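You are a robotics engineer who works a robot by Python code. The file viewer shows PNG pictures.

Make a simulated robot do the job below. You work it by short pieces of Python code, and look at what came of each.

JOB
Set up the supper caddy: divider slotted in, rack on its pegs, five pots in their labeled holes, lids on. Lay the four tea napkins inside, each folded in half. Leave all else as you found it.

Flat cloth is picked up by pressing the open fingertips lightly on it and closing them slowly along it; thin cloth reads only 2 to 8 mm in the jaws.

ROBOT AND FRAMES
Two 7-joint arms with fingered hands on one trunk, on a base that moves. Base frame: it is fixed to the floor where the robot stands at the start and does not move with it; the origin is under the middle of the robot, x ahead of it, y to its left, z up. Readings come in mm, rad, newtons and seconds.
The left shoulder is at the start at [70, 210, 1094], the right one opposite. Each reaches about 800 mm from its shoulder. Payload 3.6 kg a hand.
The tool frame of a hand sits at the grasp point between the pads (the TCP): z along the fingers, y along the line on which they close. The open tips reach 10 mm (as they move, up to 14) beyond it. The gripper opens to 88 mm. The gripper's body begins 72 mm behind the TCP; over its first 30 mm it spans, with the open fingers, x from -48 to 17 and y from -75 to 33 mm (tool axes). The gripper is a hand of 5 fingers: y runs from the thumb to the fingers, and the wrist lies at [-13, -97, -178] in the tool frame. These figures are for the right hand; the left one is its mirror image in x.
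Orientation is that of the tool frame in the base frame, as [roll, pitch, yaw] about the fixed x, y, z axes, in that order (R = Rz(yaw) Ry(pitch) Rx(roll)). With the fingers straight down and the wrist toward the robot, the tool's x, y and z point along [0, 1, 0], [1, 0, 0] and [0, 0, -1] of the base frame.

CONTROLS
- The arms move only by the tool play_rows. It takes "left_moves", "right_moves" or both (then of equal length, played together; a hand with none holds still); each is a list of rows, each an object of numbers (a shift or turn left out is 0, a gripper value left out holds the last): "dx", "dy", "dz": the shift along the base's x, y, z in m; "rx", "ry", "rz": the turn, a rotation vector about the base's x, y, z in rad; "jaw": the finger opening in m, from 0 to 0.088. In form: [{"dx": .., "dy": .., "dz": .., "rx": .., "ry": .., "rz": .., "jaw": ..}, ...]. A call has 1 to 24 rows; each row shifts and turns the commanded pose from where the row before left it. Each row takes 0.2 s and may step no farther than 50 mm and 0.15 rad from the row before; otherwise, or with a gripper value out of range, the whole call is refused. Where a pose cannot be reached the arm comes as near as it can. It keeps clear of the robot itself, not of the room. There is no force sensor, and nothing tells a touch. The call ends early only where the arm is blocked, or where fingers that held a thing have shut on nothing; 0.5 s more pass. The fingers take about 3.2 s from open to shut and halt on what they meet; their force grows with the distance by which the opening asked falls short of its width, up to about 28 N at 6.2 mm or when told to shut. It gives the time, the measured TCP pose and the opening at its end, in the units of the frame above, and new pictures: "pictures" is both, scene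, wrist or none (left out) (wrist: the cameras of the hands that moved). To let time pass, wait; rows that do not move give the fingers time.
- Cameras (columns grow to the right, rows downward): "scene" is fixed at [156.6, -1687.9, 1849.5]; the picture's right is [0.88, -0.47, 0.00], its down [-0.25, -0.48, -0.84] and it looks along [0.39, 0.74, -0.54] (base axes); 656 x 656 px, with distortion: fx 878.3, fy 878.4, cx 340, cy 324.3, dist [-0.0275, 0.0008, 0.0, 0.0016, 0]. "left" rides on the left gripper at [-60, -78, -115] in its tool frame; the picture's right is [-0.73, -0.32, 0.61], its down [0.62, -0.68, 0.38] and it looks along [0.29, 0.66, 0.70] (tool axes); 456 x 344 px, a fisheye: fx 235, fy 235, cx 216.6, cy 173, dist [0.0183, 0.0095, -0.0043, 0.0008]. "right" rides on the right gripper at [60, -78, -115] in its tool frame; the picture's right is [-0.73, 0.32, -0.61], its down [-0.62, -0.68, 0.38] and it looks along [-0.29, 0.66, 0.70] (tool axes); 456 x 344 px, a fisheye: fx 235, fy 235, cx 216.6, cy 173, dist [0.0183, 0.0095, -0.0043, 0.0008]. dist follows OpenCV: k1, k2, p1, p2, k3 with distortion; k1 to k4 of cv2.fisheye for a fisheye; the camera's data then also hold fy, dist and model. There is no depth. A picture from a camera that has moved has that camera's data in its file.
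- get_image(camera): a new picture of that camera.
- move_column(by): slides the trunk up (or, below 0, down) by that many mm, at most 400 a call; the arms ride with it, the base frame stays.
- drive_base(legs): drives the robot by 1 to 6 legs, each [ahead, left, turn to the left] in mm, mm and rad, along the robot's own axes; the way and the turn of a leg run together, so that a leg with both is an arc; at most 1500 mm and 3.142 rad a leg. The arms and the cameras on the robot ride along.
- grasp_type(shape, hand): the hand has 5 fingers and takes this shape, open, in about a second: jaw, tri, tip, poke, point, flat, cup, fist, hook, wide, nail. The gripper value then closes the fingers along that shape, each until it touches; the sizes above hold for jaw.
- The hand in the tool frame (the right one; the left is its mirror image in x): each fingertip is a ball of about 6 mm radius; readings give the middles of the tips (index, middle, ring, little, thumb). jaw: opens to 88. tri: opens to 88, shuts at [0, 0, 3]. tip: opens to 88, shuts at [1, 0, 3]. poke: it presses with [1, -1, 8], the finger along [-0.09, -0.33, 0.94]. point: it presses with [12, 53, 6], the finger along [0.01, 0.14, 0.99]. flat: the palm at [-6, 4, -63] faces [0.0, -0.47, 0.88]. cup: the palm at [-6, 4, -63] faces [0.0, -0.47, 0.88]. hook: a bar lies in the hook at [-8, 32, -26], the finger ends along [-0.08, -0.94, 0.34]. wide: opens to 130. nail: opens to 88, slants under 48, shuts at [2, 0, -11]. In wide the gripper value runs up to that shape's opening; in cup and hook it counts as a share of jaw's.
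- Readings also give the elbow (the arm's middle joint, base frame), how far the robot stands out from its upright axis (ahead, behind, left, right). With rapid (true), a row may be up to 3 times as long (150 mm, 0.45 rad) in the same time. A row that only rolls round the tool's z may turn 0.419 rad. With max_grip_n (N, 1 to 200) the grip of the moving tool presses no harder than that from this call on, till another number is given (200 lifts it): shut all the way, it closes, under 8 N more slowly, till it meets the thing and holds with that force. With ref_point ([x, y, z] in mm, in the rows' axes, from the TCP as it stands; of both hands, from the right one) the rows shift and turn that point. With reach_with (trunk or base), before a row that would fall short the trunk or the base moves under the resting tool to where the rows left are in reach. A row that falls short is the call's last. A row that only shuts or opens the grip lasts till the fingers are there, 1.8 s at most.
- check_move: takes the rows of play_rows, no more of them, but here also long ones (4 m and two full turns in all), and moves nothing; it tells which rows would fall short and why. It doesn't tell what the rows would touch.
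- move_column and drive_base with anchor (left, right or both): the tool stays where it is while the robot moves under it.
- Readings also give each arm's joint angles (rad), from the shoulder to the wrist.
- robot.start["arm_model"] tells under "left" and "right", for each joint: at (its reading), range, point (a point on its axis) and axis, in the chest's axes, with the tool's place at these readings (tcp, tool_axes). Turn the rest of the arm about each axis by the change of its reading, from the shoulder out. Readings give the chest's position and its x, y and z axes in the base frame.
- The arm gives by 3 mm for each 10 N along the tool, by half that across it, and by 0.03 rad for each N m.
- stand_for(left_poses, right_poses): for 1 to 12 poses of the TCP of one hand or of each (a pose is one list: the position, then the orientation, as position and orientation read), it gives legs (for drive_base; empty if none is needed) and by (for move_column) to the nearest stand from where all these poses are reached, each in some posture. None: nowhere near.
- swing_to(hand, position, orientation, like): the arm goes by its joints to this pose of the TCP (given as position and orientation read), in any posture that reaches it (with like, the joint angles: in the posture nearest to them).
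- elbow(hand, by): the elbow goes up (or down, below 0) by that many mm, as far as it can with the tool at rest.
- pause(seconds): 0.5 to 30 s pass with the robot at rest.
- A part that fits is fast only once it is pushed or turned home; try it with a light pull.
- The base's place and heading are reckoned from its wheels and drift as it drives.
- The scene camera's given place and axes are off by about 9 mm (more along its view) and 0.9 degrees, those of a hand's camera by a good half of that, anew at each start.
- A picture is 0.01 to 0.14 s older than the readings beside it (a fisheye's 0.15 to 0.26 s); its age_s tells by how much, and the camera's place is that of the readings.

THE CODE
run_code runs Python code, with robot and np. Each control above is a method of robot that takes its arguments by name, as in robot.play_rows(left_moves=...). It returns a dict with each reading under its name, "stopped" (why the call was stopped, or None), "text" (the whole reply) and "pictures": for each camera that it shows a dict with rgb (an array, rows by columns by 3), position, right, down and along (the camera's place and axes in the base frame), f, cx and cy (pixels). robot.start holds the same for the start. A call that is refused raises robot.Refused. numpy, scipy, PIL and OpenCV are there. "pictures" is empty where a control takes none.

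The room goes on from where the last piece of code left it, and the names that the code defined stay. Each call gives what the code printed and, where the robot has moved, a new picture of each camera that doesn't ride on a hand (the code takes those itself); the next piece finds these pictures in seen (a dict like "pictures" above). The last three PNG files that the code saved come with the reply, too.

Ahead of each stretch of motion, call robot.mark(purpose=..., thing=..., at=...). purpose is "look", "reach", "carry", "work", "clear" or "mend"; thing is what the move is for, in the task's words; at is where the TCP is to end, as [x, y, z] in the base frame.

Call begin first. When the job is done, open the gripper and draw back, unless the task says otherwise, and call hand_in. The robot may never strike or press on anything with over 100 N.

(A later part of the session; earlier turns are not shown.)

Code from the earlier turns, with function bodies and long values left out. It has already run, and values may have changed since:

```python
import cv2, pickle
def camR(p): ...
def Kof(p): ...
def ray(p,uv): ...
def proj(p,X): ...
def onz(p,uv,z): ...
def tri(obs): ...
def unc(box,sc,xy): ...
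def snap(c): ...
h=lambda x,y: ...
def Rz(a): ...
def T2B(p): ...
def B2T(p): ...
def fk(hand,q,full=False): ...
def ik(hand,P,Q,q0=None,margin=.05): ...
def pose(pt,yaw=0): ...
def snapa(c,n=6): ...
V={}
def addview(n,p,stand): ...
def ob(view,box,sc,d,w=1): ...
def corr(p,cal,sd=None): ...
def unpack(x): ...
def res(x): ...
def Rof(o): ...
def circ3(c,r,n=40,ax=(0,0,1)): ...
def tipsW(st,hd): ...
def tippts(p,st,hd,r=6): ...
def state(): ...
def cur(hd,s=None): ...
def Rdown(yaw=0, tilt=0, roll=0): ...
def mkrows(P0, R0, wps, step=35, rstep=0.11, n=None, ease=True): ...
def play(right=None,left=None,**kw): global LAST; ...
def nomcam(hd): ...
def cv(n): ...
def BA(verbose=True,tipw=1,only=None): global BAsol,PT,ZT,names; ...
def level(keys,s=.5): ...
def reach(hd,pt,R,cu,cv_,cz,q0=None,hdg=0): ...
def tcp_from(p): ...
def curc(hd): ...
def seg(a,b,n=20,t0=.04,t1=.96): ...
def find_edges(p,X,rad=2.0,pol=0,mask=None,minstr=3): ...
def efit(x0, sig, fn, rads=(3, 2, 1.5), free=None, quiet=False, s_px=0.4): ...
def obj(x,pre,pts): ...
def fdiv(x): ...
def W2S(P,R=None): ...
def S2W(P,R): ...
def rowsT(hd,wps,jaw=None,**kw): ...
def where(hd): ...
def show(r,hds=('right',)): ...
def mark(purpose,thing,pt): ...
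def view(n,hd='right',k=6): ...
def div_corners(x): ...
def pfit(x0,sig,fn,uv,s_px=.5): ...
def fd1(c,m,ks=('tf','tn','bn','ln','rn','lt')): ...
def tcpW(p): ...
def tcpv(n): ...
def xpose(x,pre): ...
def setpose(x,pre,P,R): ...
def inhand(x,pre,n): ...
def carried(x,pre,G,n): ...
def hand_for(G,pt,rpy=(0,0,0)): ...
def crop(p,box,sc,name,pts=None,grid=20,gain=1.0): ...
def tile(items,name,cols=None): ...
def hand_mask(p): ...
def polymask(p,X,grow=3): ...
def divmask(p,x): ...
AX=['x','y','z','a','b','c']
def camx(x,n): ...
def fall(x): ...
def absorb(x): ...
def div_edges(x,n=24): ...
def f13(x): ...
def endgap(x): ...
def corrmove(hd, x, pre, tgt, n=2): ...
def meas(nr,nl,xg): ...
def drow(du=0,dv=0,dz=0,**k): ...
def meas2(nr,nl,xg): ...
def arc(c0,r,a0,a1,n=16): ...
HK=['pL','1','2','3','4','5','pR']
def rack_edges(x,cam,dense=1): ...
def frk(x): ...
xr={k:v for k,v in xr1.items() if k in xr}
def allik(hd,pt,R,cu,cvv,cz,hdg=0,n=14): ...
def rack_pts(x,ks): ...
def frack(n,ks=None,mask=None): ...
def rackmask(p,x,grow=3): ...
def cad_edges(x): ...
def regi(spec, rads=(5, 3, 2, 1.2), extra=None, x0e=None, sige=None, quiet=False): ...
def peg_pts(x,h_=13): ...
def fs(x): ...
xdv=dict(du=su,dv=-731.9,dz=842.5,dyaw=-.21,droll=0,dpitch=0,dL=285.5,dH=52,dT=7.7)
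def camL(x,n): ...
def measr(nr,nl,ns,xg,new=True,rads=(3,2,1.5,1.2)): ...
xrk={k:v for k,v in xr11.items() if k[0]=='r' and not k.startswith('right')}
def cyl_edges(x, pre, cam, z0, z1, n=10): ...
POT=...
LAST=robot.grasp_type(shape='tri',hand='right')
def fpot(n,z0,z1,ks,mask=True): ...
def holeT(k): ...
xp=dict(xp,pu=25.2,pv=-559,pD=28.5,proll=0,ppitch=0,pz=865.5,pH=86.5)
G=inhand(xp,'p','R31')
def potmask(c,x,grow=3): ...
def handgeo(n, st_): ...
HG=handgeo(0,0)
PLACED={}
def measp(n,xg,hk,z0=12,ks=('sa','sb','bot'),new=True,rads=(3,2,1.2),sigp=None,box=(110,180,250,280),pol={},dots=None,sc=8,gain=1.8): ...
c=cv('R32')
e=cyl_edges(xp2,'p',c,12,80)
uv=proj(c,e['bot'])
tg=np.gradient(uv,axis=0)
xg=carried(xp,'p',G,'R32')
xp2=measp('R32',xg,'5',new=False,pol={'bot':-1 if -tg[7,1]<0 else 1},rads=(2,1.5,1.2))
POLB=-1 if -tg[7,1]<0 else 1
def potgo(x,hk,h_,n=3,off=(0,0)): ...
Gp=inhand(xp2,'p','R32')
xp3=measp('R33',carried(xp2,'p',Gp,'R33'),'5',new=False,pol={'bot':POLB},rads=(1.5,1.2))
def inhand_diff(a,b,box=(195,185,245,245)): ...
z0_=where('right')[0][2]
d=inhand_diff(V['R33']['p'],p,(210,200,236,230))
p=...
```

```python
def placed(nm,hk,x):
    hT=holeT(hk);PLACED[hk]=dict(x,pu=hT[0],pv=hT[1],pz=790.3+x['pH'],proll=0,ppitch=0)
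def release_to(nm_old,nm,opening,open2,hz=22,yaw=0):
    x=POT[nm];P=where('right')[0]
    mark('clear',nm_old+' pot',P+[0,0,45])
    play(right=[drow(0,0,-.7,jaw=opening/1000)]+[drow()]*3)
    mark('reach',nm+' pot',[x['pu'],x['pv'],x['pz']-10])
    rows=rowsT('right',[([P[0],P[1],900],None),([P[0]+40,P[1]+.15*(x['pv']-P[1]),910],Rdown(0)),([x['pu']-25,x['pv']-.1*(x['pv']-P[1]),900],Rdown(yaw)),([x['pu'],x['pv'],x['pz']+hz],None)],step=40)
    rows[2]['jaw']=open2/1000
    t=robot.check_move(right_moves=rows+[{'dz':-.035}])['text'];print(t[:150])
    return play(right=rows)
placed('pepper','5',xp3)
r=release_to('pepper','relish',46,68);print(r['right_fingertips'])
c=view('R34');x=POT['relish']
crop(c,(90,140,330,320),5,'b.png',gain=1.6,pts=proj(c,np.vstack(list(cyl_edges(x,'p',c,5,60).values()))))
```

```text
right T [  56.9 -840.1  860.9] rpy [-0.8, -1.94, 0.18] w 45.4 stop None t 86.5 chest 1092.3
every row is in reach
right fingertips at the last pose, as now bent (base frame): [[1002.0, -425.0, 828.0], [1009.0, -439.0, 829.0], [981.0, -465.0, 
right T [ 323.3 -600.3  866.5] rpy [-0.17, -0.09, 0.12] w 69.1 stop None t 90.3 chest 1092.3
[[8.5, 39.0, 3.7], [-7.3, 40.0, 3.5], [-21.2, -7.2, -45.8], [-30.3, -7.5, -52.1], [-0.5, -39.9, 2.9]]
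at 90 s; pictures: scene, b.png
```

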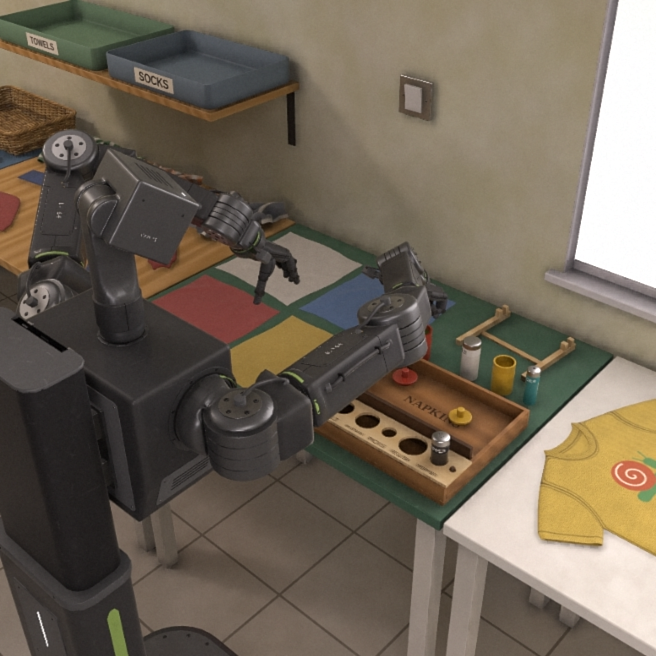

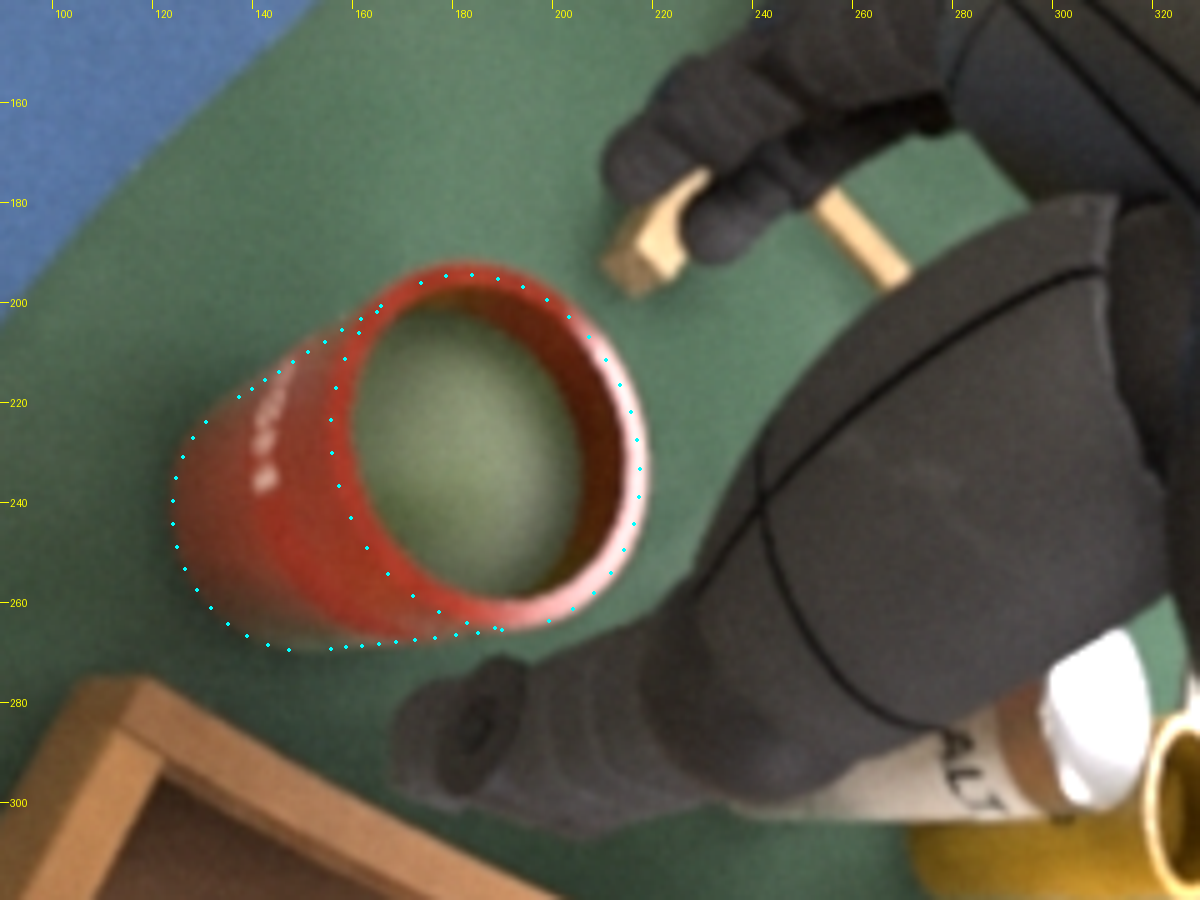

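```python
cs=view('S9','scene',10)
tile([(V['S8']['p'],(385,290,605,510),3.2,None,1.3),(V['S9']['p'],(385,290,605,510),3.2,None,1.3)],'a.png',2)
X,e=tri([(cs,(471.5,341.3)),(cv('R34'),(309,282))]);print('salt top',B2T(X),e,B2T(onz(cs,(471.5,341.3),863)))
xq=efit(POT['relish'],dict(pu=2,pv=2,pD=1,pz=1.5),lambda x:[(cv('R34'),e_,0,HG,k) for k,e_ in cyl_edges(dict(x,pH=x['pz']-779.3),'p',cv('R34'),4,55,14).items() if k in('sa','sb','top','bot')])
print(LAST['right_elbow'],B2T(LAST['right_elbow']))
```

```text
salt top [ 335.1 -716.   863.2] [0.1, 0.1] [ 335.5 -715.8  863. ]
pu=324.10(0.20) pv=-600.19(0.15) pz=840.78(0.48) pD=49.39(0.27)
sa:10 0.06/0.14 | sb:12 -0.01/0.69 | bot:14 0.02/0.13 | top:12 -0.15/0.55
[735.0, -735.0, 1097.0] [ -11.2 -775.2 1097. ]
at 90 s; pictures: a.png
```

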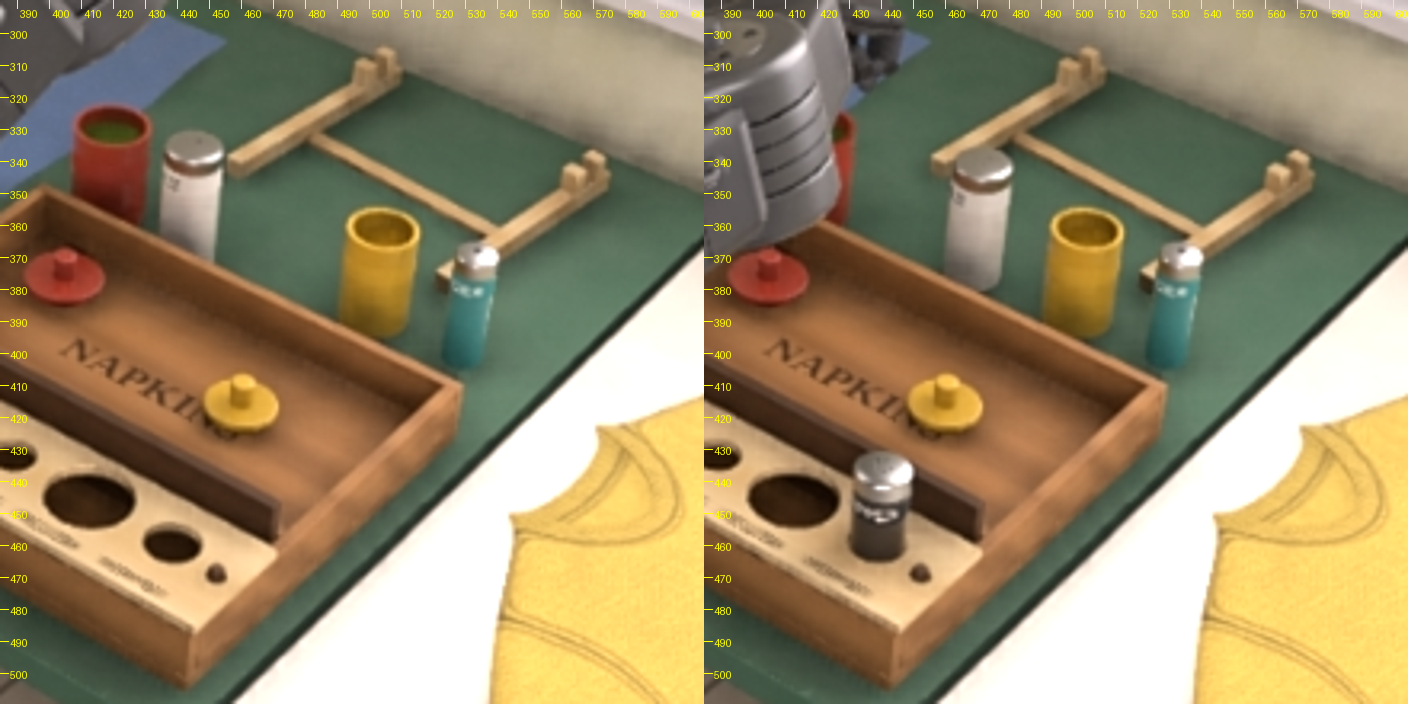

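```python
POT['salt'].update(pu=335.5,pv=-716.3)
def fitpot(n,x,z0,ks,sig,rads=(1.5,1.2)):
    x=efit(x,sig,lambda y:[(cv(n),e_,0,HG if k[:3]!='top' else None,k) for k,e_ in cyl_edges(dict(y,pH=y['pz']-779.3),'p',cv(n),z0,y['pz']-779.3-6,14).items() if k in ks],rads=rads)
    x['pH']=x['pz']-779.3;x['proll']=x['ppitch']=0;return x
xq=fitpot('R34',dict(POT['relish'],pu=324.1,pv=-600.2,pD=49.2,pz=845.7),4,('sa','sb','top','bot'),dict(pu=2,pv=2,pD=1,pz=1.5))
r=play(right=rowsT('right',[([xq['pu']+.5,xq['pv'],835.5],Rdown(0))],step=18))
r=play(right=[{'jaw':0.0}],max_grip_n=14);print(r['right_fingertips'])
c=view('R35')
xq2=fitpot('R35',xq,4,('sa','sb','top','bot'),dict(pu=2,pv=2,proll=2,ppitch=2),rads=(3,1.5,1.2))
crop(c,(110,160,280,300),6,'b.png',gain=1.6,pts=proj(c,np.vstack(list(cyl_edges(xq2,'p',c,5,60).values()))))
```

```text
pu=324.10(0.17) pv=-600.18(0.14) pz=845.36(0.41) pD=49.33(0.23)
sa:9 0.10/0.12 | sb:12 -0.04/0.52 | bot:14 -0.01/0.13 | top:20 0.08/0.14
right T [ 325.  -600.7  835.3] rpy [0.06, -0.11, -0.25] w 69.1 stop None t 91.5 chest 1092.3
right T [ 324.7 -600.5  835.3] rpy [0.05, -0.09, -0.25] w 40.3 stop None t 94.2 chest 1092.2
[[8.8, 27.5, 3.0], [-7.1, 25.9, 2.6], [-20.5, -5.4, -54.6], [-30.8, -5.6, -58.5], [0.2, -28.2, 1.9]]
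pu=324.55(0.26) pv=-599.86(0.21) proll=0.59(0.25) ppitch=0.68(0.30)
sa:2 0.01/0.02 | sb:10 0.09/0.37 | bot:14 -0.00/0.18 | top:15 0.01/0.57
at 94 s; pictures: scene, b.png
```

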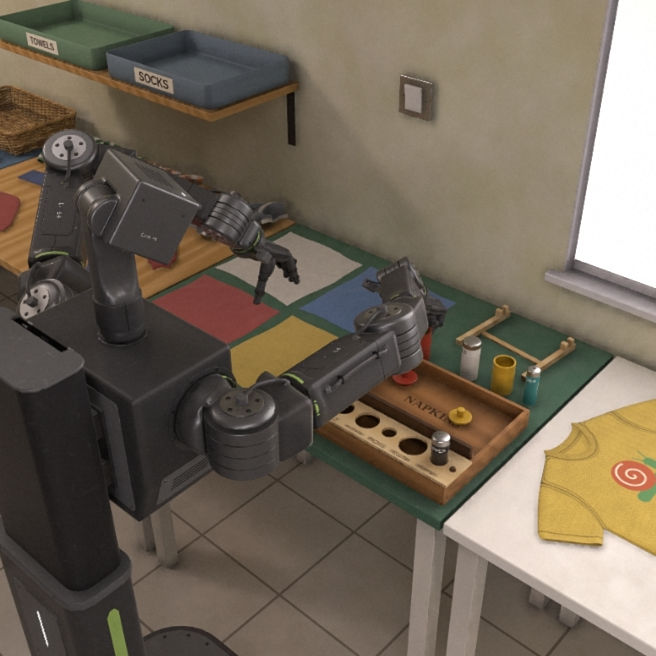

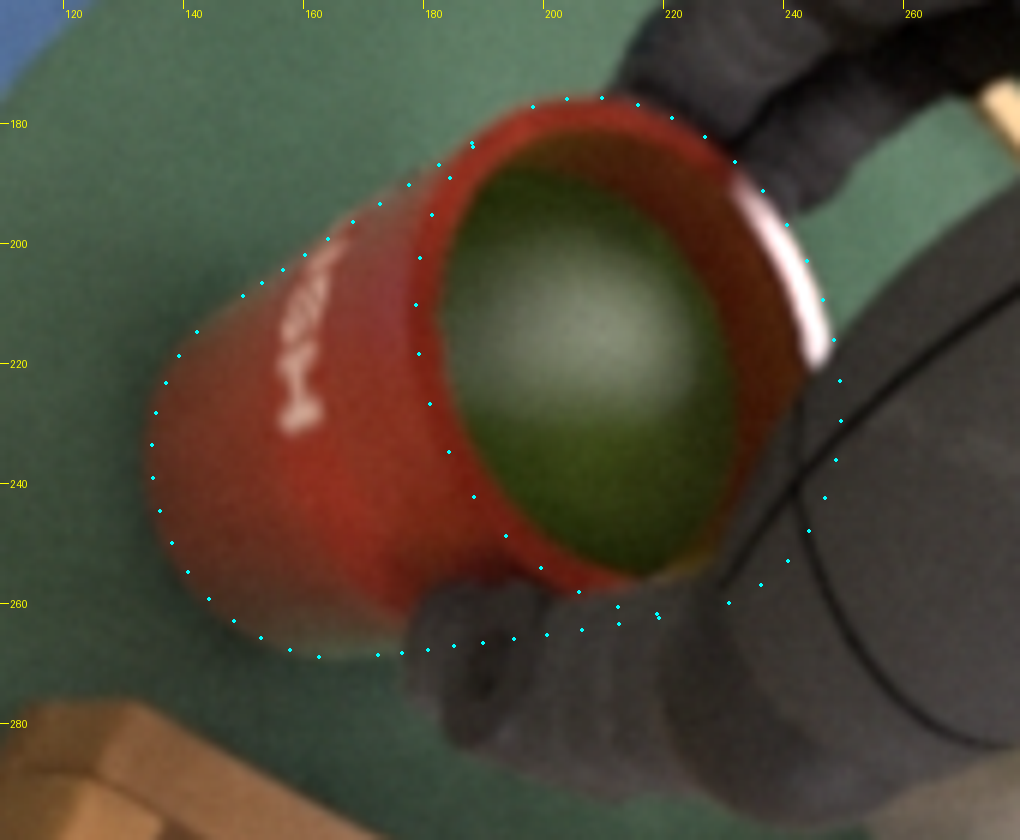

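```python
def carry_pot(nm,x,n,hk,h_=4,zc=860):
    G=inhand(x,'p',n);hT=holeT(hk);P=where('right')[0]
    mark('carry',nm+' pot',[hT[0],hT[1],P[2]+11])
    pt,Rh=hand_for(G,[hT[0],hT[1],hT[2]+x['pH']+h_]);zc=P[2]+zc-779.3
    dv=np.sign(P[1]-pt[1])*min(12,abs(P[1]-pt[1]))
    r=play(right=rowsT('right',[([P[0],P[1],zc-25],None),([P[0]-30,P[1]+.08*(pt[1]-P[1]),zc],None),([pt[0]+40,pt[1]+dv,zc],Rh),([pt[0],pt[1],pt[2]+20],Rh),(pt,Rh)],step=36))
    return G
xq2.update(proll=.5,ppitch=.6)
G=carry_pot('relish',xq2,'R35','4')
view('R36');xq3=measp('R36',carried(xq2,'p',G,'R36'),'4',z0=4,ks=('sa','sb','bot','top'),new=False,pol={'bot':POLB},rads=(2.5,1.5,1.2),box=(110,165,260,290),sc=7,sigp=dict(pu=1.5,pv=1.5,pz=.5,proll=2,ppitch=2,pD=.3,pH=.3))
```

```text
right T [  55.8 -785.1  883.6] rpy [-0.24, -0.35, -0.26] w 39.4 stop None t 98.1 chest 1091.4
pu=53.79(0.71) pv=-784.37(0.44) pz=893.22(0.58) pD=49.15(0.28) pH=66.04(0.29) proll=-0.50(0.33) ppitch=-0.20(0.59) R36x=-0.50(0.49) R36y=1.45(0.38) R36z=-0.53(0.25) R36a=-0.56(1.98) R36b=-2.36(2.67) R36c=-0.72(0.93)
f:25 0.09/0.12 | l:- | r:6 -0.09/0.09 | a1:10 0.35/0.05 | a2:16 0.05/0.20 | a3:16 0.24/0.28 | hole:8 0.04/0.49 | dtf:31 -0.21/0.20 | sa:3 0.25/0.02 | sb:13 -0.06/0.60 | bot:14 -0.05/0.18 | top:14 0.06/0.28
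bottom - hole [-1.89, -1.18, 3.88]
at 98 s; pictures: scene, b.png
```

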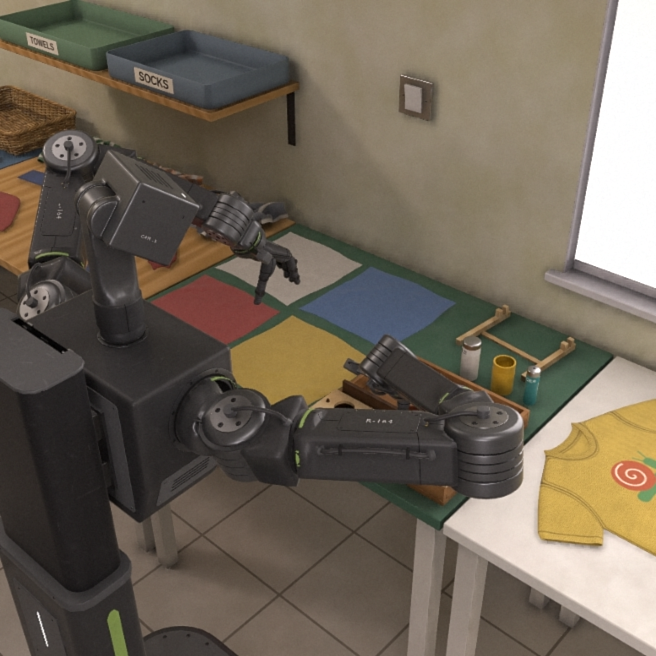

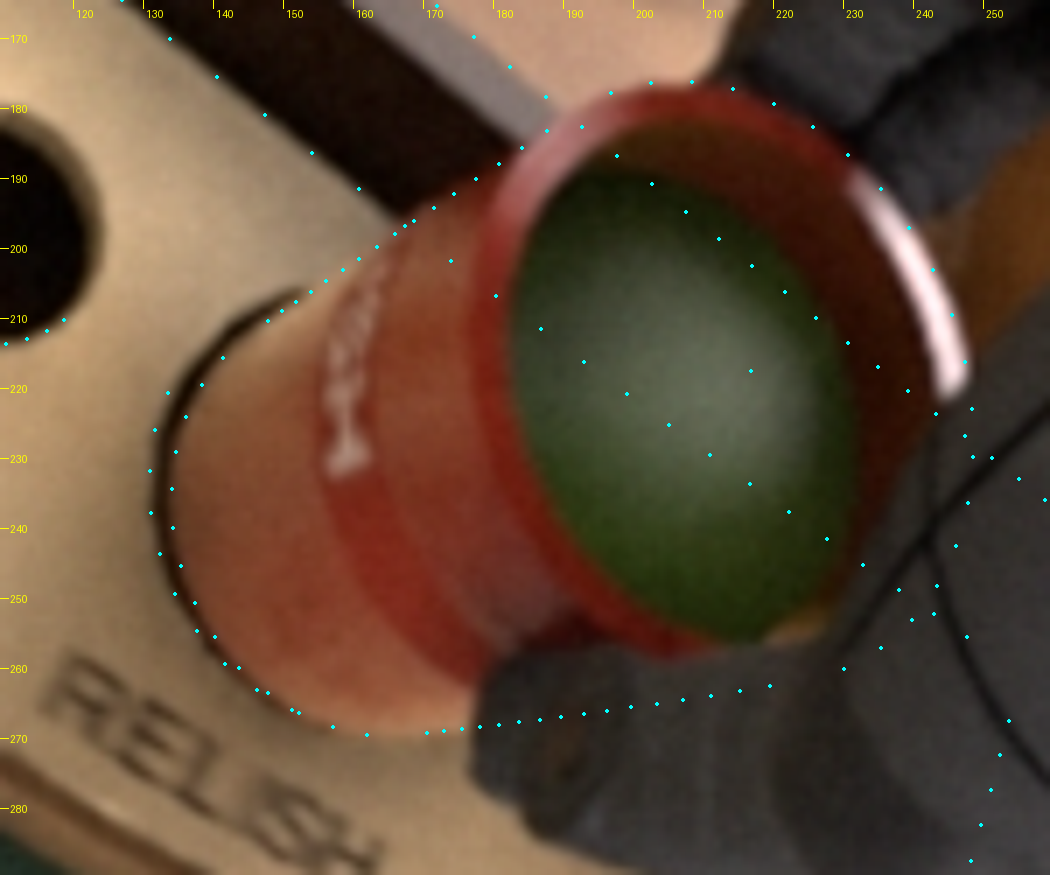

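```python
def insert(x,n,hk,n2,box,**kw):
    Gp=inhand(x,'p',n)
    play(right=potgo(x,hk,1.5))
    view(n2);y=measp(n2,carried(x,'p',Gp,n2),hk,new=False,pol={'bot':POLB},rads=(1.5,1.2),**kw)
    e=B2T(obj(y,'p',[(0,0,-y['pH'])])[0])-holeT(hk)
    if np.hypot(e[0],e[1])>1.3: print('not centred');return y,False
    z0_=where('right')[0][2]
    play(right=[drow(-e[0],-e[1],-.5),drow(0,0,-2.5),drow(0,0,-4),drow(0,0,-4)])
    p=snapa('right',3);d=inhand_diff(V[n2]['p'],p,box);dz=where('right')[0][2]-z0_;print(d,dz)
    if not(d and np.hypot(*d[0])<1.5 and dz<-9.5): return y,False
    rest=e[2]+33.3+dz
    play(right=[drow(0,0,-rest*f_) for f_ in(.3,.33,.25,.12)])
    p=snapa('right',3);print(inhand_diff(V[n2]['p'],p,box),where('right')[0][2]-z0_)
    crop(p,(110,150,300,300),4,'a.png',gain=1.8)
    return y,True
xq4,ok=insert(xq3,'R36','4','R37',(175,180,200,240),z0=4,ks=('sa','sb','bot','top'),box=(110,165,260,290),sc=6,sigp=dict(pu=1,pv=1,pz=.5,proll=1,ppitch=1,pD=.2,pH=.2)) if False else (None,None)
def insert2(x,n,hk,n2,ebox,**kw): return insert(x,n,hk,n2,ebox,**kw)
import inspect
def insert(x,n,hk,n2,ebox,**kw):
    Gp=inhand(x,'p',n)
    play(right=potgo(x,hk,1.5))
    view(n2);y=measp(n2,carried(x,'p',Gp,n2),hk,new=False,pol={'bot':POLB},rads=(1.5,1.2),**kw)
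    e=B2T(obj(y,'p',[(0,0,-y['pH'])])[0])-holeT(hk)
    if np.hypot(e[0],e[1])>1.3: print('not centred');return y,False
    z0_=where('right')[0][2]
    play(right=[drow(-e[0],-e[1],-.5),drow(0,0,-2.5),drow(0,0,-4),drow(0,0,-4)])
    p=snapa('right',3);d=inhand_diff(V[n2]['p'],p,ebox);dz=where('right')[0][2]-z0_;print(d,dz)
    if not(d and np.hypot(*d[0])<1.5 and dz<-9.5): return y,False
    rest=e[2]+33.3+dz
    play(right=[drow(0,0,-rest*f_) for f_ in(.3,.33,.25,.12)])
    p=snapa('right',3);print(inhand_diff(V[n2]['p'],p,ebox),where('right')[0][2]-z0_)
    crop(p,(110,150,300,300),4,'a.png',gain=1.8)
    return y,True
xq4,ok=insert(xq3,'R36','4','R37',(176,185,215,255),z0=4,ks=('sa','sb','bot','top'),box=(110,165,260,290),sc=5,sigp=dict(pu=1,pv=1,pz=.5,proll=1,ppitch=1,pD=.2,pH=.2));print(ok)
```

```text
right T [  57.4 -783.8  882. ] rpy [0.05, -0.59, -0.27] w 39.7 stop None t 98.9 chest 1091.4
pu=56.15(0.57) pv=-783.77(0.37) pz=891.50(0.41) pD=48.92(0.26) pH=66.10(0.21) proll=-0.01(0.31) ppitch=0.51(0.54) R37x=-1.00(0.54) R37y=1.01(0.40) R37z=-0.94(0.27) R37a=1.40(2.10) R37b=-5.94(3.06) R37c=3.51(0.94)
f:25 0.09/0.07 | l:- | r:6 0.03/0.05 | a1:10 0.28/0.09 | a2:16 -0.00/0.19 | a3:16 0.20/0.32 | hole:10 -0.07/0.27 | dtf:30 -0.19/0.14 | sa:4 -0.15/0.14 | sb:6 0.05/0.53 | bot:14 -0.05/0.10 | top:11 -0.04/0.21
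bottom - hole [-0.35, -0.01, 2.1]
right T [  58.4 -783.5  870.5] rpy [0.15, -0.52, -0.22] w 39.4 stop None t 100.2 chest 1091.4
([-0.949999988079071, 0.5600000023841858], 0.942) -11.496989123228673
right T [  58.  -784.   846.8] rpy [0.15, -0.47, -0.23] w 39.4 stop None t 101.3 chest 1091.4
([-1.7799999713897705, 0.6000000238418579], 0.845) -35.166366778384486
True
at 101 s; pictures: scene, b.png, a.png
```

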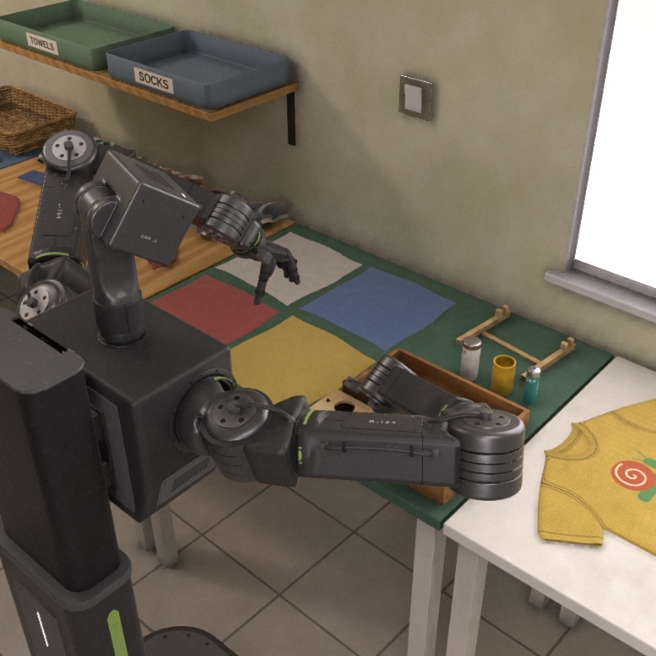

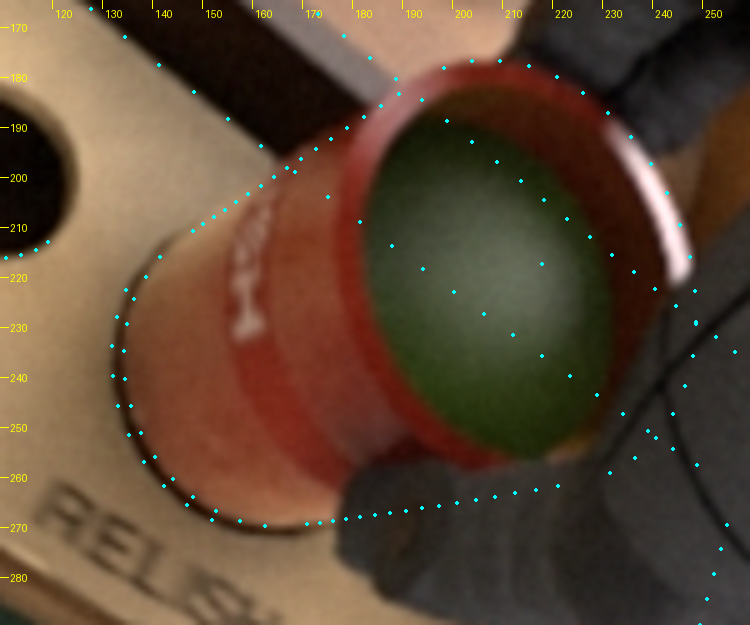

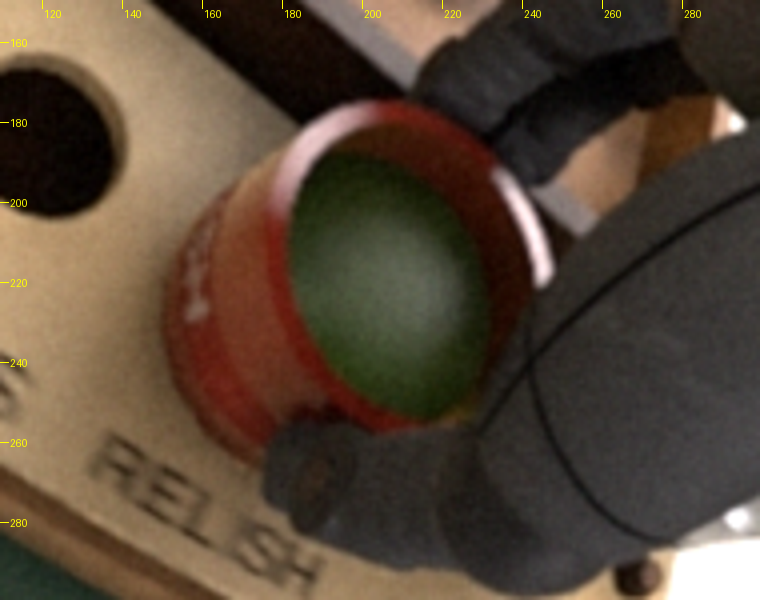

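```python
def release_to(nm_old,nm,opening,open2,hz=22,yaw=0,du=0):
    x=POT[nm];P=where('right')[0]
    mark('clear',nm_old+' pot',P+[0,0,45])
    play(right=[drow(du,0,0,jaw=opening/1000)]+[drow()]*3);P=where('right')[0]
    mark('reach',nm+' pot',[x['pu'],x['pv'],x['pz']-10])
    rows=rowsT('right',[([P[0],P[1],P[2]+12],None),([P[0],P[1],898],None),([P[0]+40,P[1]+.15*(x['pv']-P[1]),910],Rdown(0)),([x['pu']-25,x['pv']-.1*(x['pv']-P[1]),902],Rdown(yaw)),([x['pu'],x['pv'],x['pz']+hz],None)],step=40)
    rows[3]['jaw']=open2/1000
    t=robot.check_move(right_moves=rows+[{'dz':-.035}])['text'];print(t[:150])
    return play(right=rows)
placed('relish','4',xq4)
r=release_to('relish','picks',52,46,hz=25,du=-1.8);print(r['right_fingertips'])
c=view('R38');x=POT['picks']
crop(c,(90,140,330,320),4.5,'b.png',gain=1.6,pts=proj(c,np.vstack(list(cyl_edges(x,'p',c,5,70).values()))))
```

```text
right T [  56.1 -783.6  846.5] rpy [0.16, -0.55, -0.3] w 51.8 stop None t 102.7 chest 1091.5
every row is in reach
right fingertips at the last pose, as now bent (base frame): [[1121.0, -647.0, 840.0], [1126.0, -660.0, 841.0], [1098.0, -687.0,
right T [ 345.9 -849.6  878.7] rpy [0.28, 0.21, 0.23] w 46.1 stop None t 106.0 chest 1090.5
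[[6.8, 29.8, 3.9], [-7.2, 29.8, 2.8], [-20.7, -5.2, -47.2], [-30.7, -7.3, -52.3], [-0.4, -28.8, 1.6]]
at 106 s; pictures: scene, b.png
```

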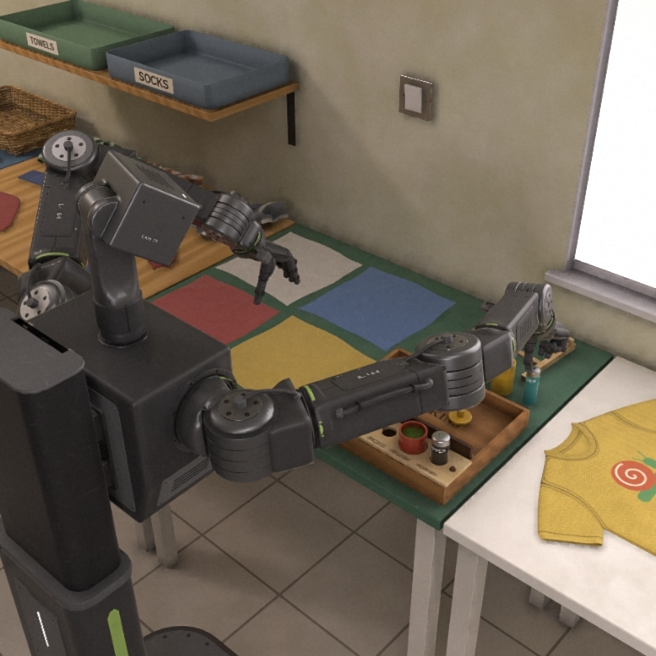

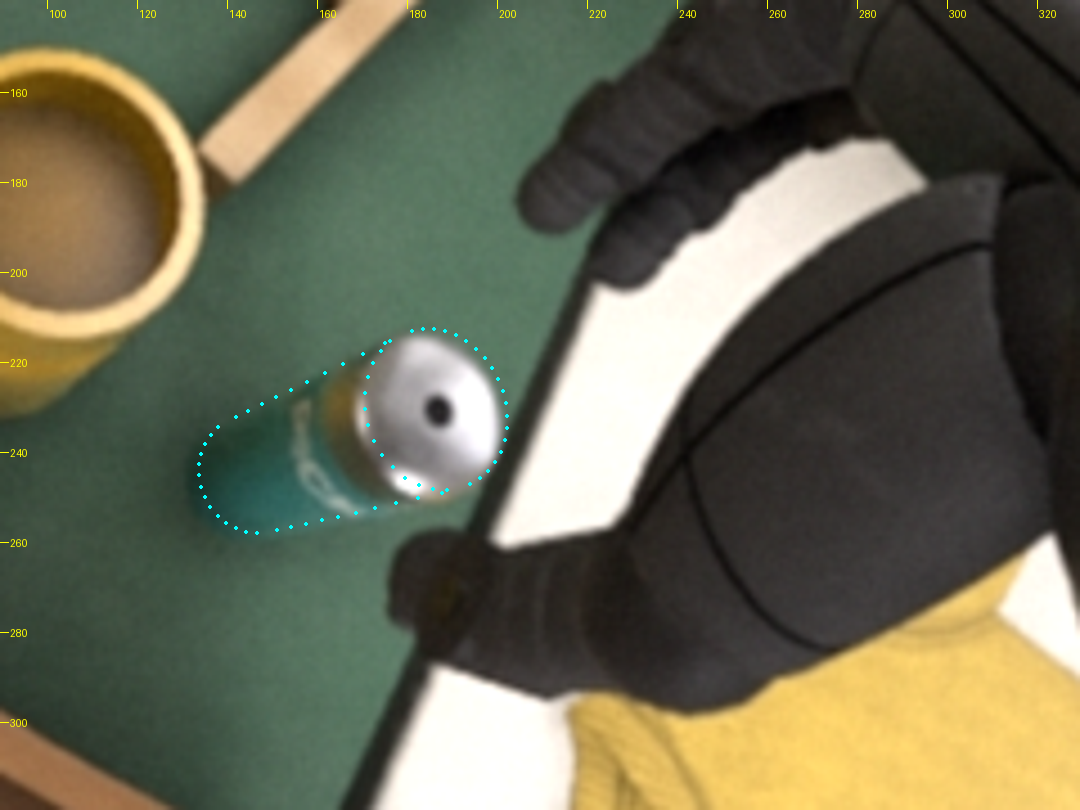

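```python
xk=dict(POT['picks'],pu=345.5,pv=-850,pz=854.3,pH=75,pD=24.3,proll=0,ppitch=0)
r=play(right=rowsT('right',[([xk['pu']+.5,xk['pv'],840.5],Rdown(0))],step=20))
r=play(right=[{'jaw':0.0}],max_grip_n=10);print(r['right_fingertips'],r['right_grip_width'])
c=view('R39')
crop(c,(120,170,260,280),5,'a.png',gain=1.6,pts=proj(c,np.vstack(list(cyl_edges(xk,'p',c,5,70).values())+[obj(xk,'p',[(0,0,0)])])))
assert 10<r['right_grip_width']<26
G=carry_pot('picks',xk,'R39','3',zc=872)
view('R40');xk2=measp('R40',carried(xk,'p',G,'R40'),'3',new=False,pol={'bot':POLB},rads=(3,2,1.2),sc=7,sigp=dict(pu=1.5,pv=1.5,pz=.5,proll=2,ppitch=2,pD=.4,pH=.3))
```

```text
right T [ 346.  -850.1  840.1] rpy [-0.13, -0.08, -0.26] w 46.1 stop None t 107.1 chest 1090.5
right T [ 346.2 -850.   840.3] rpy [-0.13, -0.11, -0.27] w 16.0 stop None t 109.4 chest 1090.5
[[7.3, 13.2, 3.5], [-8.8, 10.4, 3.9], [-21.5, -6.5, -50.9], [-30.3, -6.0, -56.0], [0.3, -18.1, 2.8]] 16.0
right T [  56.4 -731.3  888.3] rpy [-0.12, -0.15, -0.23] w 15.7 stop None t 113.3 chest 1091.7
pu=54.66(1.43) pv=-730.95(0.84) pz=902.40(0.50) pD=25.33(0.35) pH=74.99(0.30) proll=-0.44(0.65) ppitch=2.53(1.18) R40x=-0.67(0.42) R40y=2.21(0.41) R40z=-0.37(0.24) R40a=-2.15(2.13) R40b=0.53(2.23) R40c=1.85(1.21)
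f:20 0.04/0.06 | l:8 0.11/0.06 | r:6 -0.03/0.10 | a1:16 0.24/0.14 | a2:16 -0.02/0.32 | hole:5 -0.07/0.50 | dtf:24 -0.13/0.17 | sa:5 0.06/0.19 | sb:9 -0.15/0.72 | bot:7 -0.01/0.22
bottom - hole [-4.51, -0.21, 4.18]
at 113 s; pictures: scene, a.png, b.png
```

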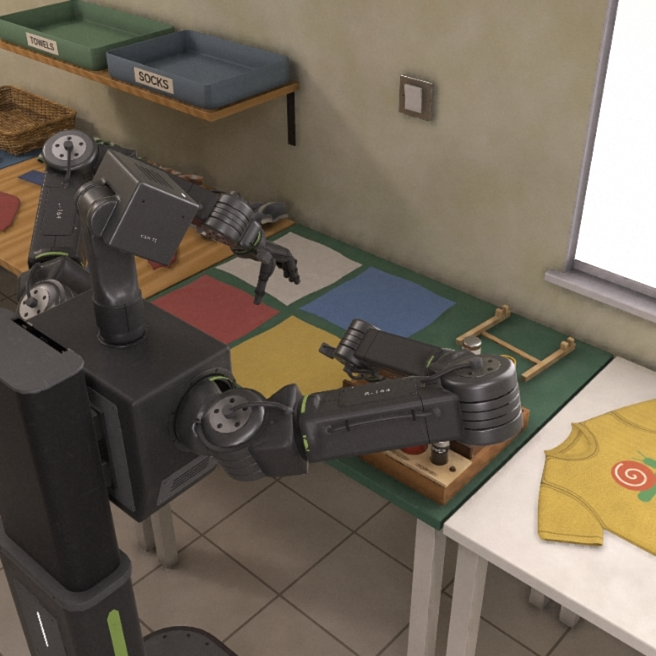

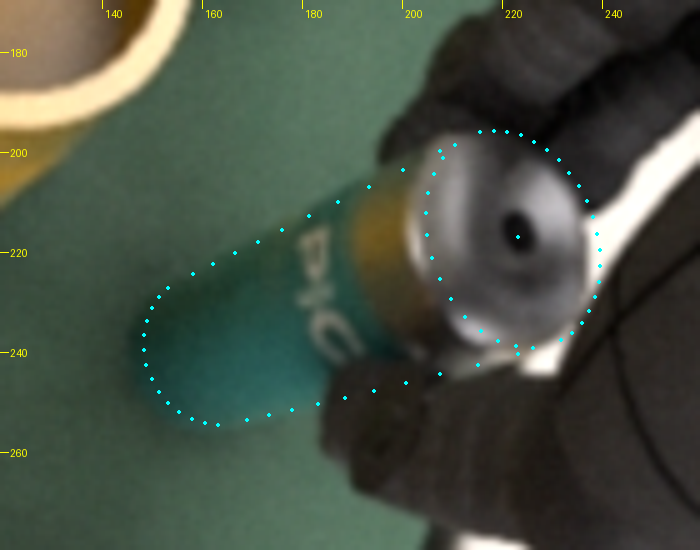

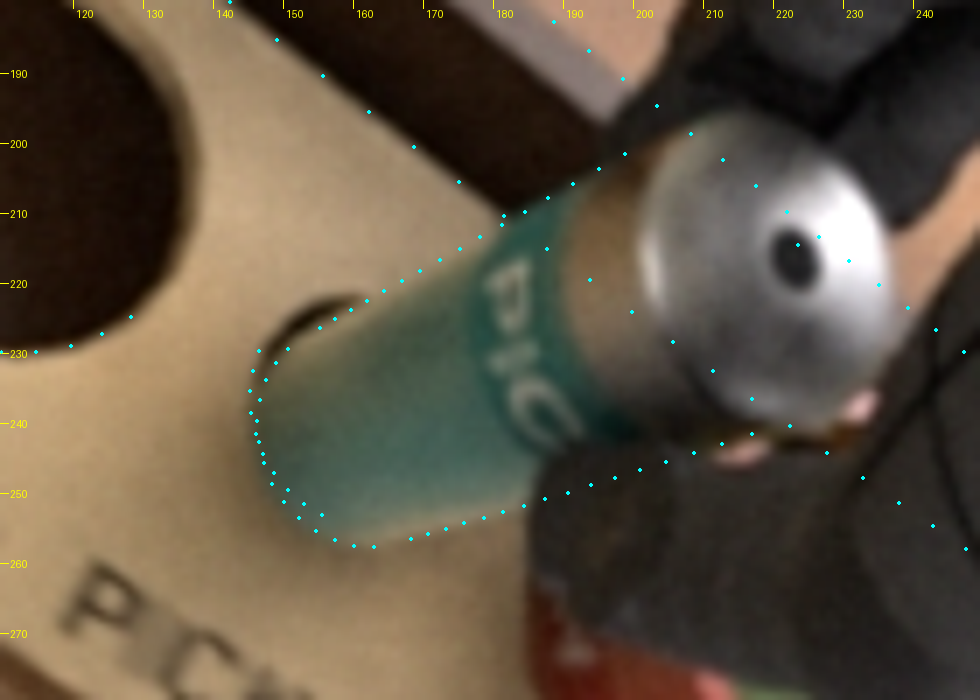

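```python
xk3,ok=insert(xk2,'R40','3','R41',(212,205,234,228),sc=6,sigp=dict(pu=1,pv=1,pz=.5,proll=1,ppitch=1,pD=.3,pH=.2));print(ok)
```

```text
right T [  58.2 -731.6  885.9] rpy [0.06, -2.59, -0.21] w 16.3 stop None t 114.3 chest 1091.7
pu=55.54(0.78) pv=-732.00(0.62) pz=899.80(0.49) pD=25.16(0.26) pH=75.00(0.20) proll=-0.23(0.52) ppitch=0.39(0.68) R41x=-0.55(0.37) R41y=1.43(0.36) R41z=-0.14(0.21) R41a=-0.15(1.89) R41b=0.44(2.02) R41c=1.35(1.06)
f:20 0.09/0.07 | l:7 0.09/0.05 | r:5 0.00/0.08 | a1:16 0.22/0.15 | a2:16 -0.05/0.32 | hole:10 0.04/0.18 | dtf:25 -0.17/0.23 | sa:2 0.05/0.14 | sb:10 0.12/0.47 | bot:9 -0.07/0.46
bottom - hole [-0.84, -0.99, 1.51]
right T [  59.2 -730.9  875.4] rpy [0.04, -2.64, -0.19] w 16.3 stop None t 115.8 chest 1091.7
([-0.0, -0.8999999761581421], 0.989) -10.507326662320793
right T [  59.2 -731.1  851.5] rpy [0.06, -2.69, -0.2] w 16.3 stop None t 117.0 chest 1091.8
([-0.20000000298023224, -0.38999998569488525], 0.986) -34.35227794817524
True
at 117 s; pictures: scene, b.png, a.png
```

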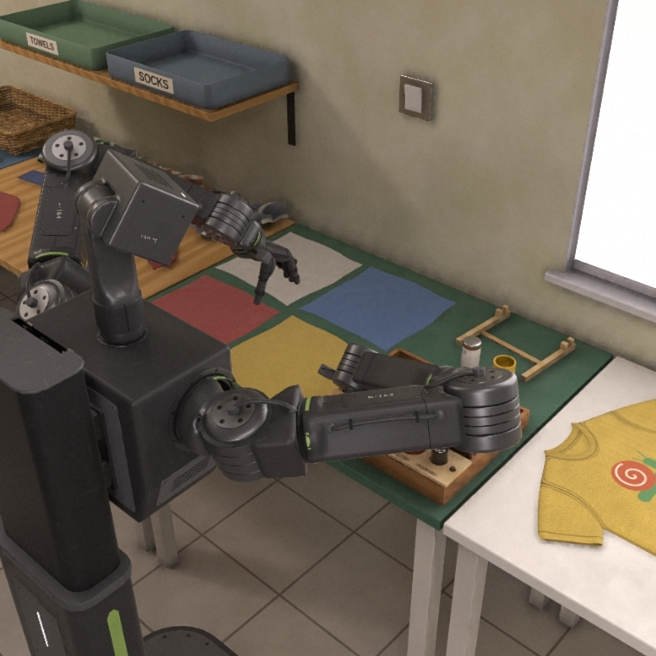

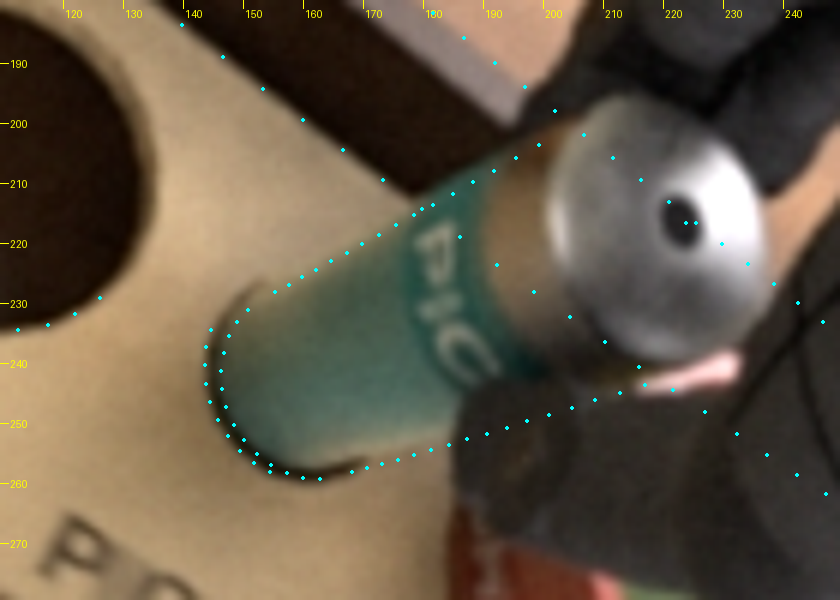

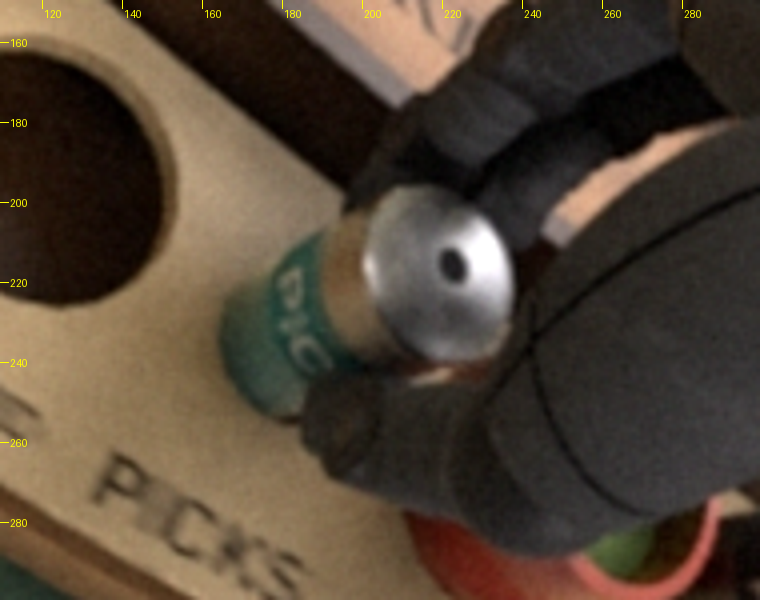

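```python
placed('picks','3',xk3)
POT['mustard'].update(pz=845.5,pH=66.2,pD=42.8)
r=release_to('picks','mustard',40,62,hz=22,du=-1.5);print(r['right_fingertips'])
c=view('R42')
xm=fitpot('R42',POT['mustard'],4,('sa','sb','top','bot'),dict(pu=2,pv=2,pD=1,pz=1),rads=(2,1.5,1.2))
crop(c,(70,140,330,320),4.5,'b.png',gain=1.4,pts=proj(c,np.vstack(list(cyl_edges(xm,'p',c,5,60).values()))))
```

```text
right T [  57.7 -730.8  850.8] rpy [0.05, -2.64, -0.2] w 39.4 stop None t 118.5 chest 1091.7
every row is in reach
right fingertips at the last pose, as now bent (base frame): [[1089.0, -592.0, 828.0], [1095.0, -607.0, 829.0], [1071.0, -631.0,
right T [ 342.  -788.2  867.7] rpy [0.34, 0.08, -0.18] w 62.4 stop None t 121.2 chest 1091.3
[[8.8, 35.9, 3.5], [-8.2, 38.4, 3.3], [-21.3, -6.1, -45.8], [-30.0, -7.4, -51.9], [0.8, -37.6, 2.1]]
pu=341.20(0.17) pv=-787.47(0.14) pz=845.48(0.42) pD=42.80(0.22)
sa:9 0.01/0.32 | sb:11 0.04/0.44 | bot:14 0.07/0.29 | top:19 0.02/0.21
at 121 s; pictures: scene, b.png
```

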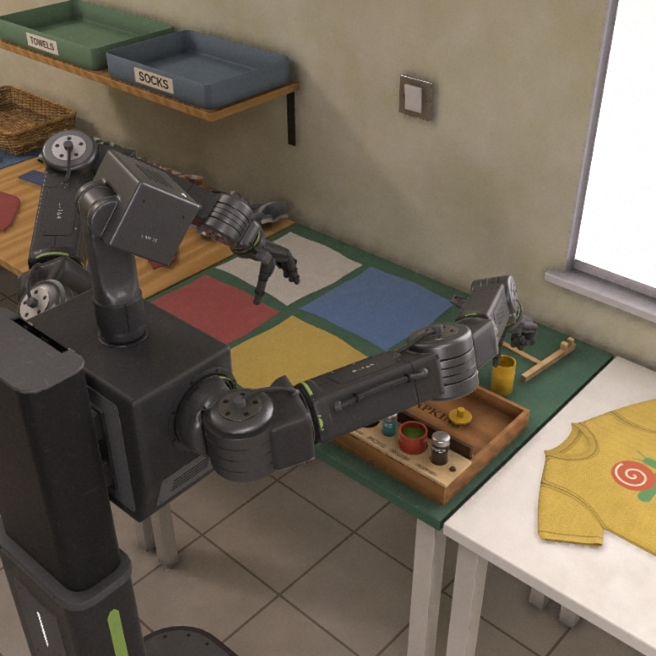

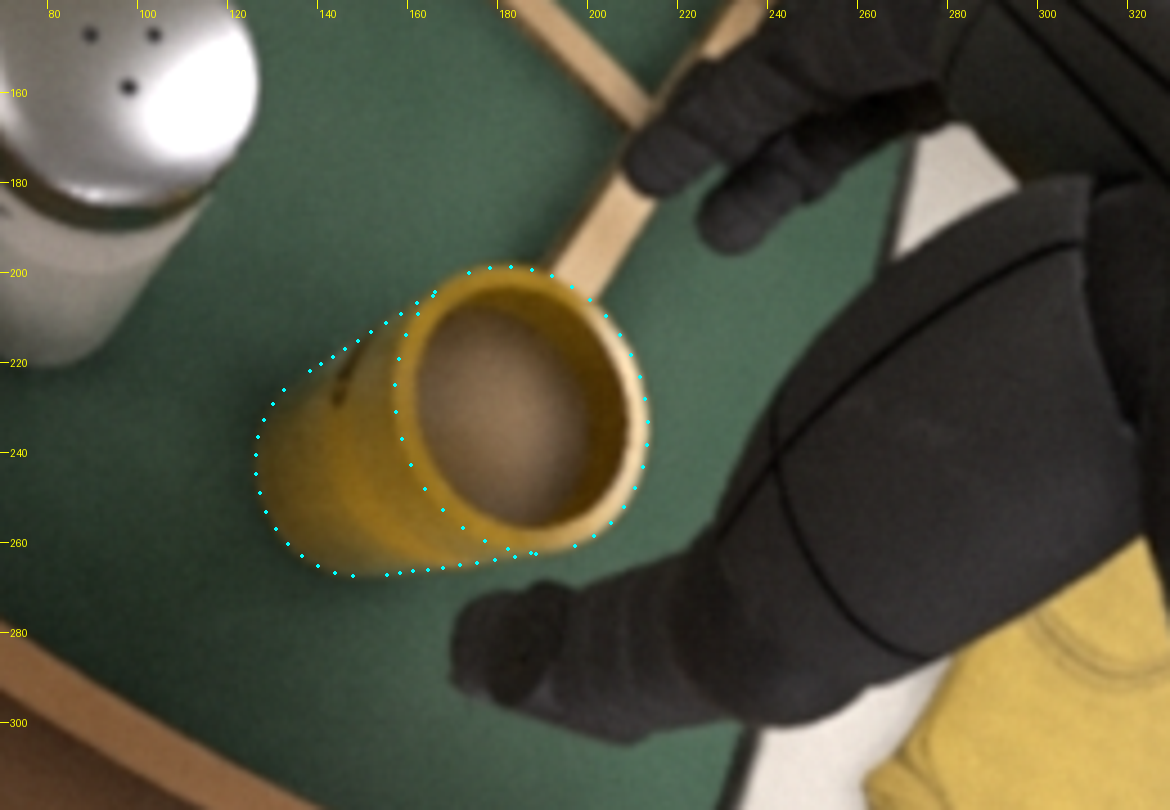

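```python
r=play(right=rowsT('right',[([xm['pu']+.5,xm['pv'],836.5],Rdown(0))],step=18))
r=play(right=[{'jaw':0.0}],max_grip_n=14);print(r['right_fingertips'])
c=view('R43');assert 28<r['right_grip_width']<44
xm2=efit(xm,dict(pu=2,pv=2,proll=2,ppitch=2),fpot('R43',4,58,('sa','sb','top','bot'),False),rads=(2,1.5,1.2))
G=carry_pot('mustard',xm2,'R43','2',zc=872)
view('R44');KW=dict(z0=4,ks=('sa','sb','bot','top'),box=(110,165,260,290),sc=6)
xm3=measp('R44',carried(xm2,'p',G,'R44'),'2',new=False,pol={'bot':POLB},rads=(2.5,1.5,1.2),sigp=dict(pu=1.5,pv=1.5,pz=.5,proll=2,ppitch=2,pD=.3,pH=.3),**KW)
```

```text
right T [ 342.4 -787.3  835.7] rpy [-0.09, -0.19, 0.32] w 62.4 stop None t 122.7 chest 1091.3
right T [ 342.  -787.9  835.9] rpy [-0.09, -0.2, 0.32] w 33.3 stop None t 124.8 chest 1091.3
[[7.9, 25.0, 5.0], [-6.9, 23.0, 2.9], [-20.8, -6.4, -51.7], [-30.6, -7.2, -57.1], [-0.2, -25.0, 2.8]]
pu=342.39(0.18) pv=-787.47(0.16) proll=0.38(0.20) ppitch=0.81(0.23)
sa:3 0.18/0.21 | sb:12 0.02/0.45 | top:15 0.11/0.32 | bot:14 -0.02/0.19
right T [  55.2 -681.8  884.8] rpy [-0.51, -0.77, 0.16] w 33.0 stop None t 128.7 chest 1092.1
pu=53.70(0.71) pv=-681.55(0.47) pz=893.82(0.62) pD=42.70(0.25) pH=66.07(0.32) proll=-0.29(0.34) ppitch=0.36(0.53) R44x=0.70(0.66) R44y=2.83(0.62) R44z=-1.00(0.35) R44a=-4.78(3.08) R44b=3.72(3.55) R44c=1.50(1.59)
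f:13 0.41/0.12 | l:12 0.20/0.05 | r:4 -0.32/0.18 | a1:16 0.15/0.39 | hole:6 -0.29/0.48 | dtf:18 -0.43/0.22 | sa:2 0.47/0.10 | sb:12 -0.19/0.47 | bot:14 0.07/0.15 | top:18 -0.08/0.41
bottom - hole [-2.54, 0.01, 4.45]
at 129 s; pictures: scene, b.png
```

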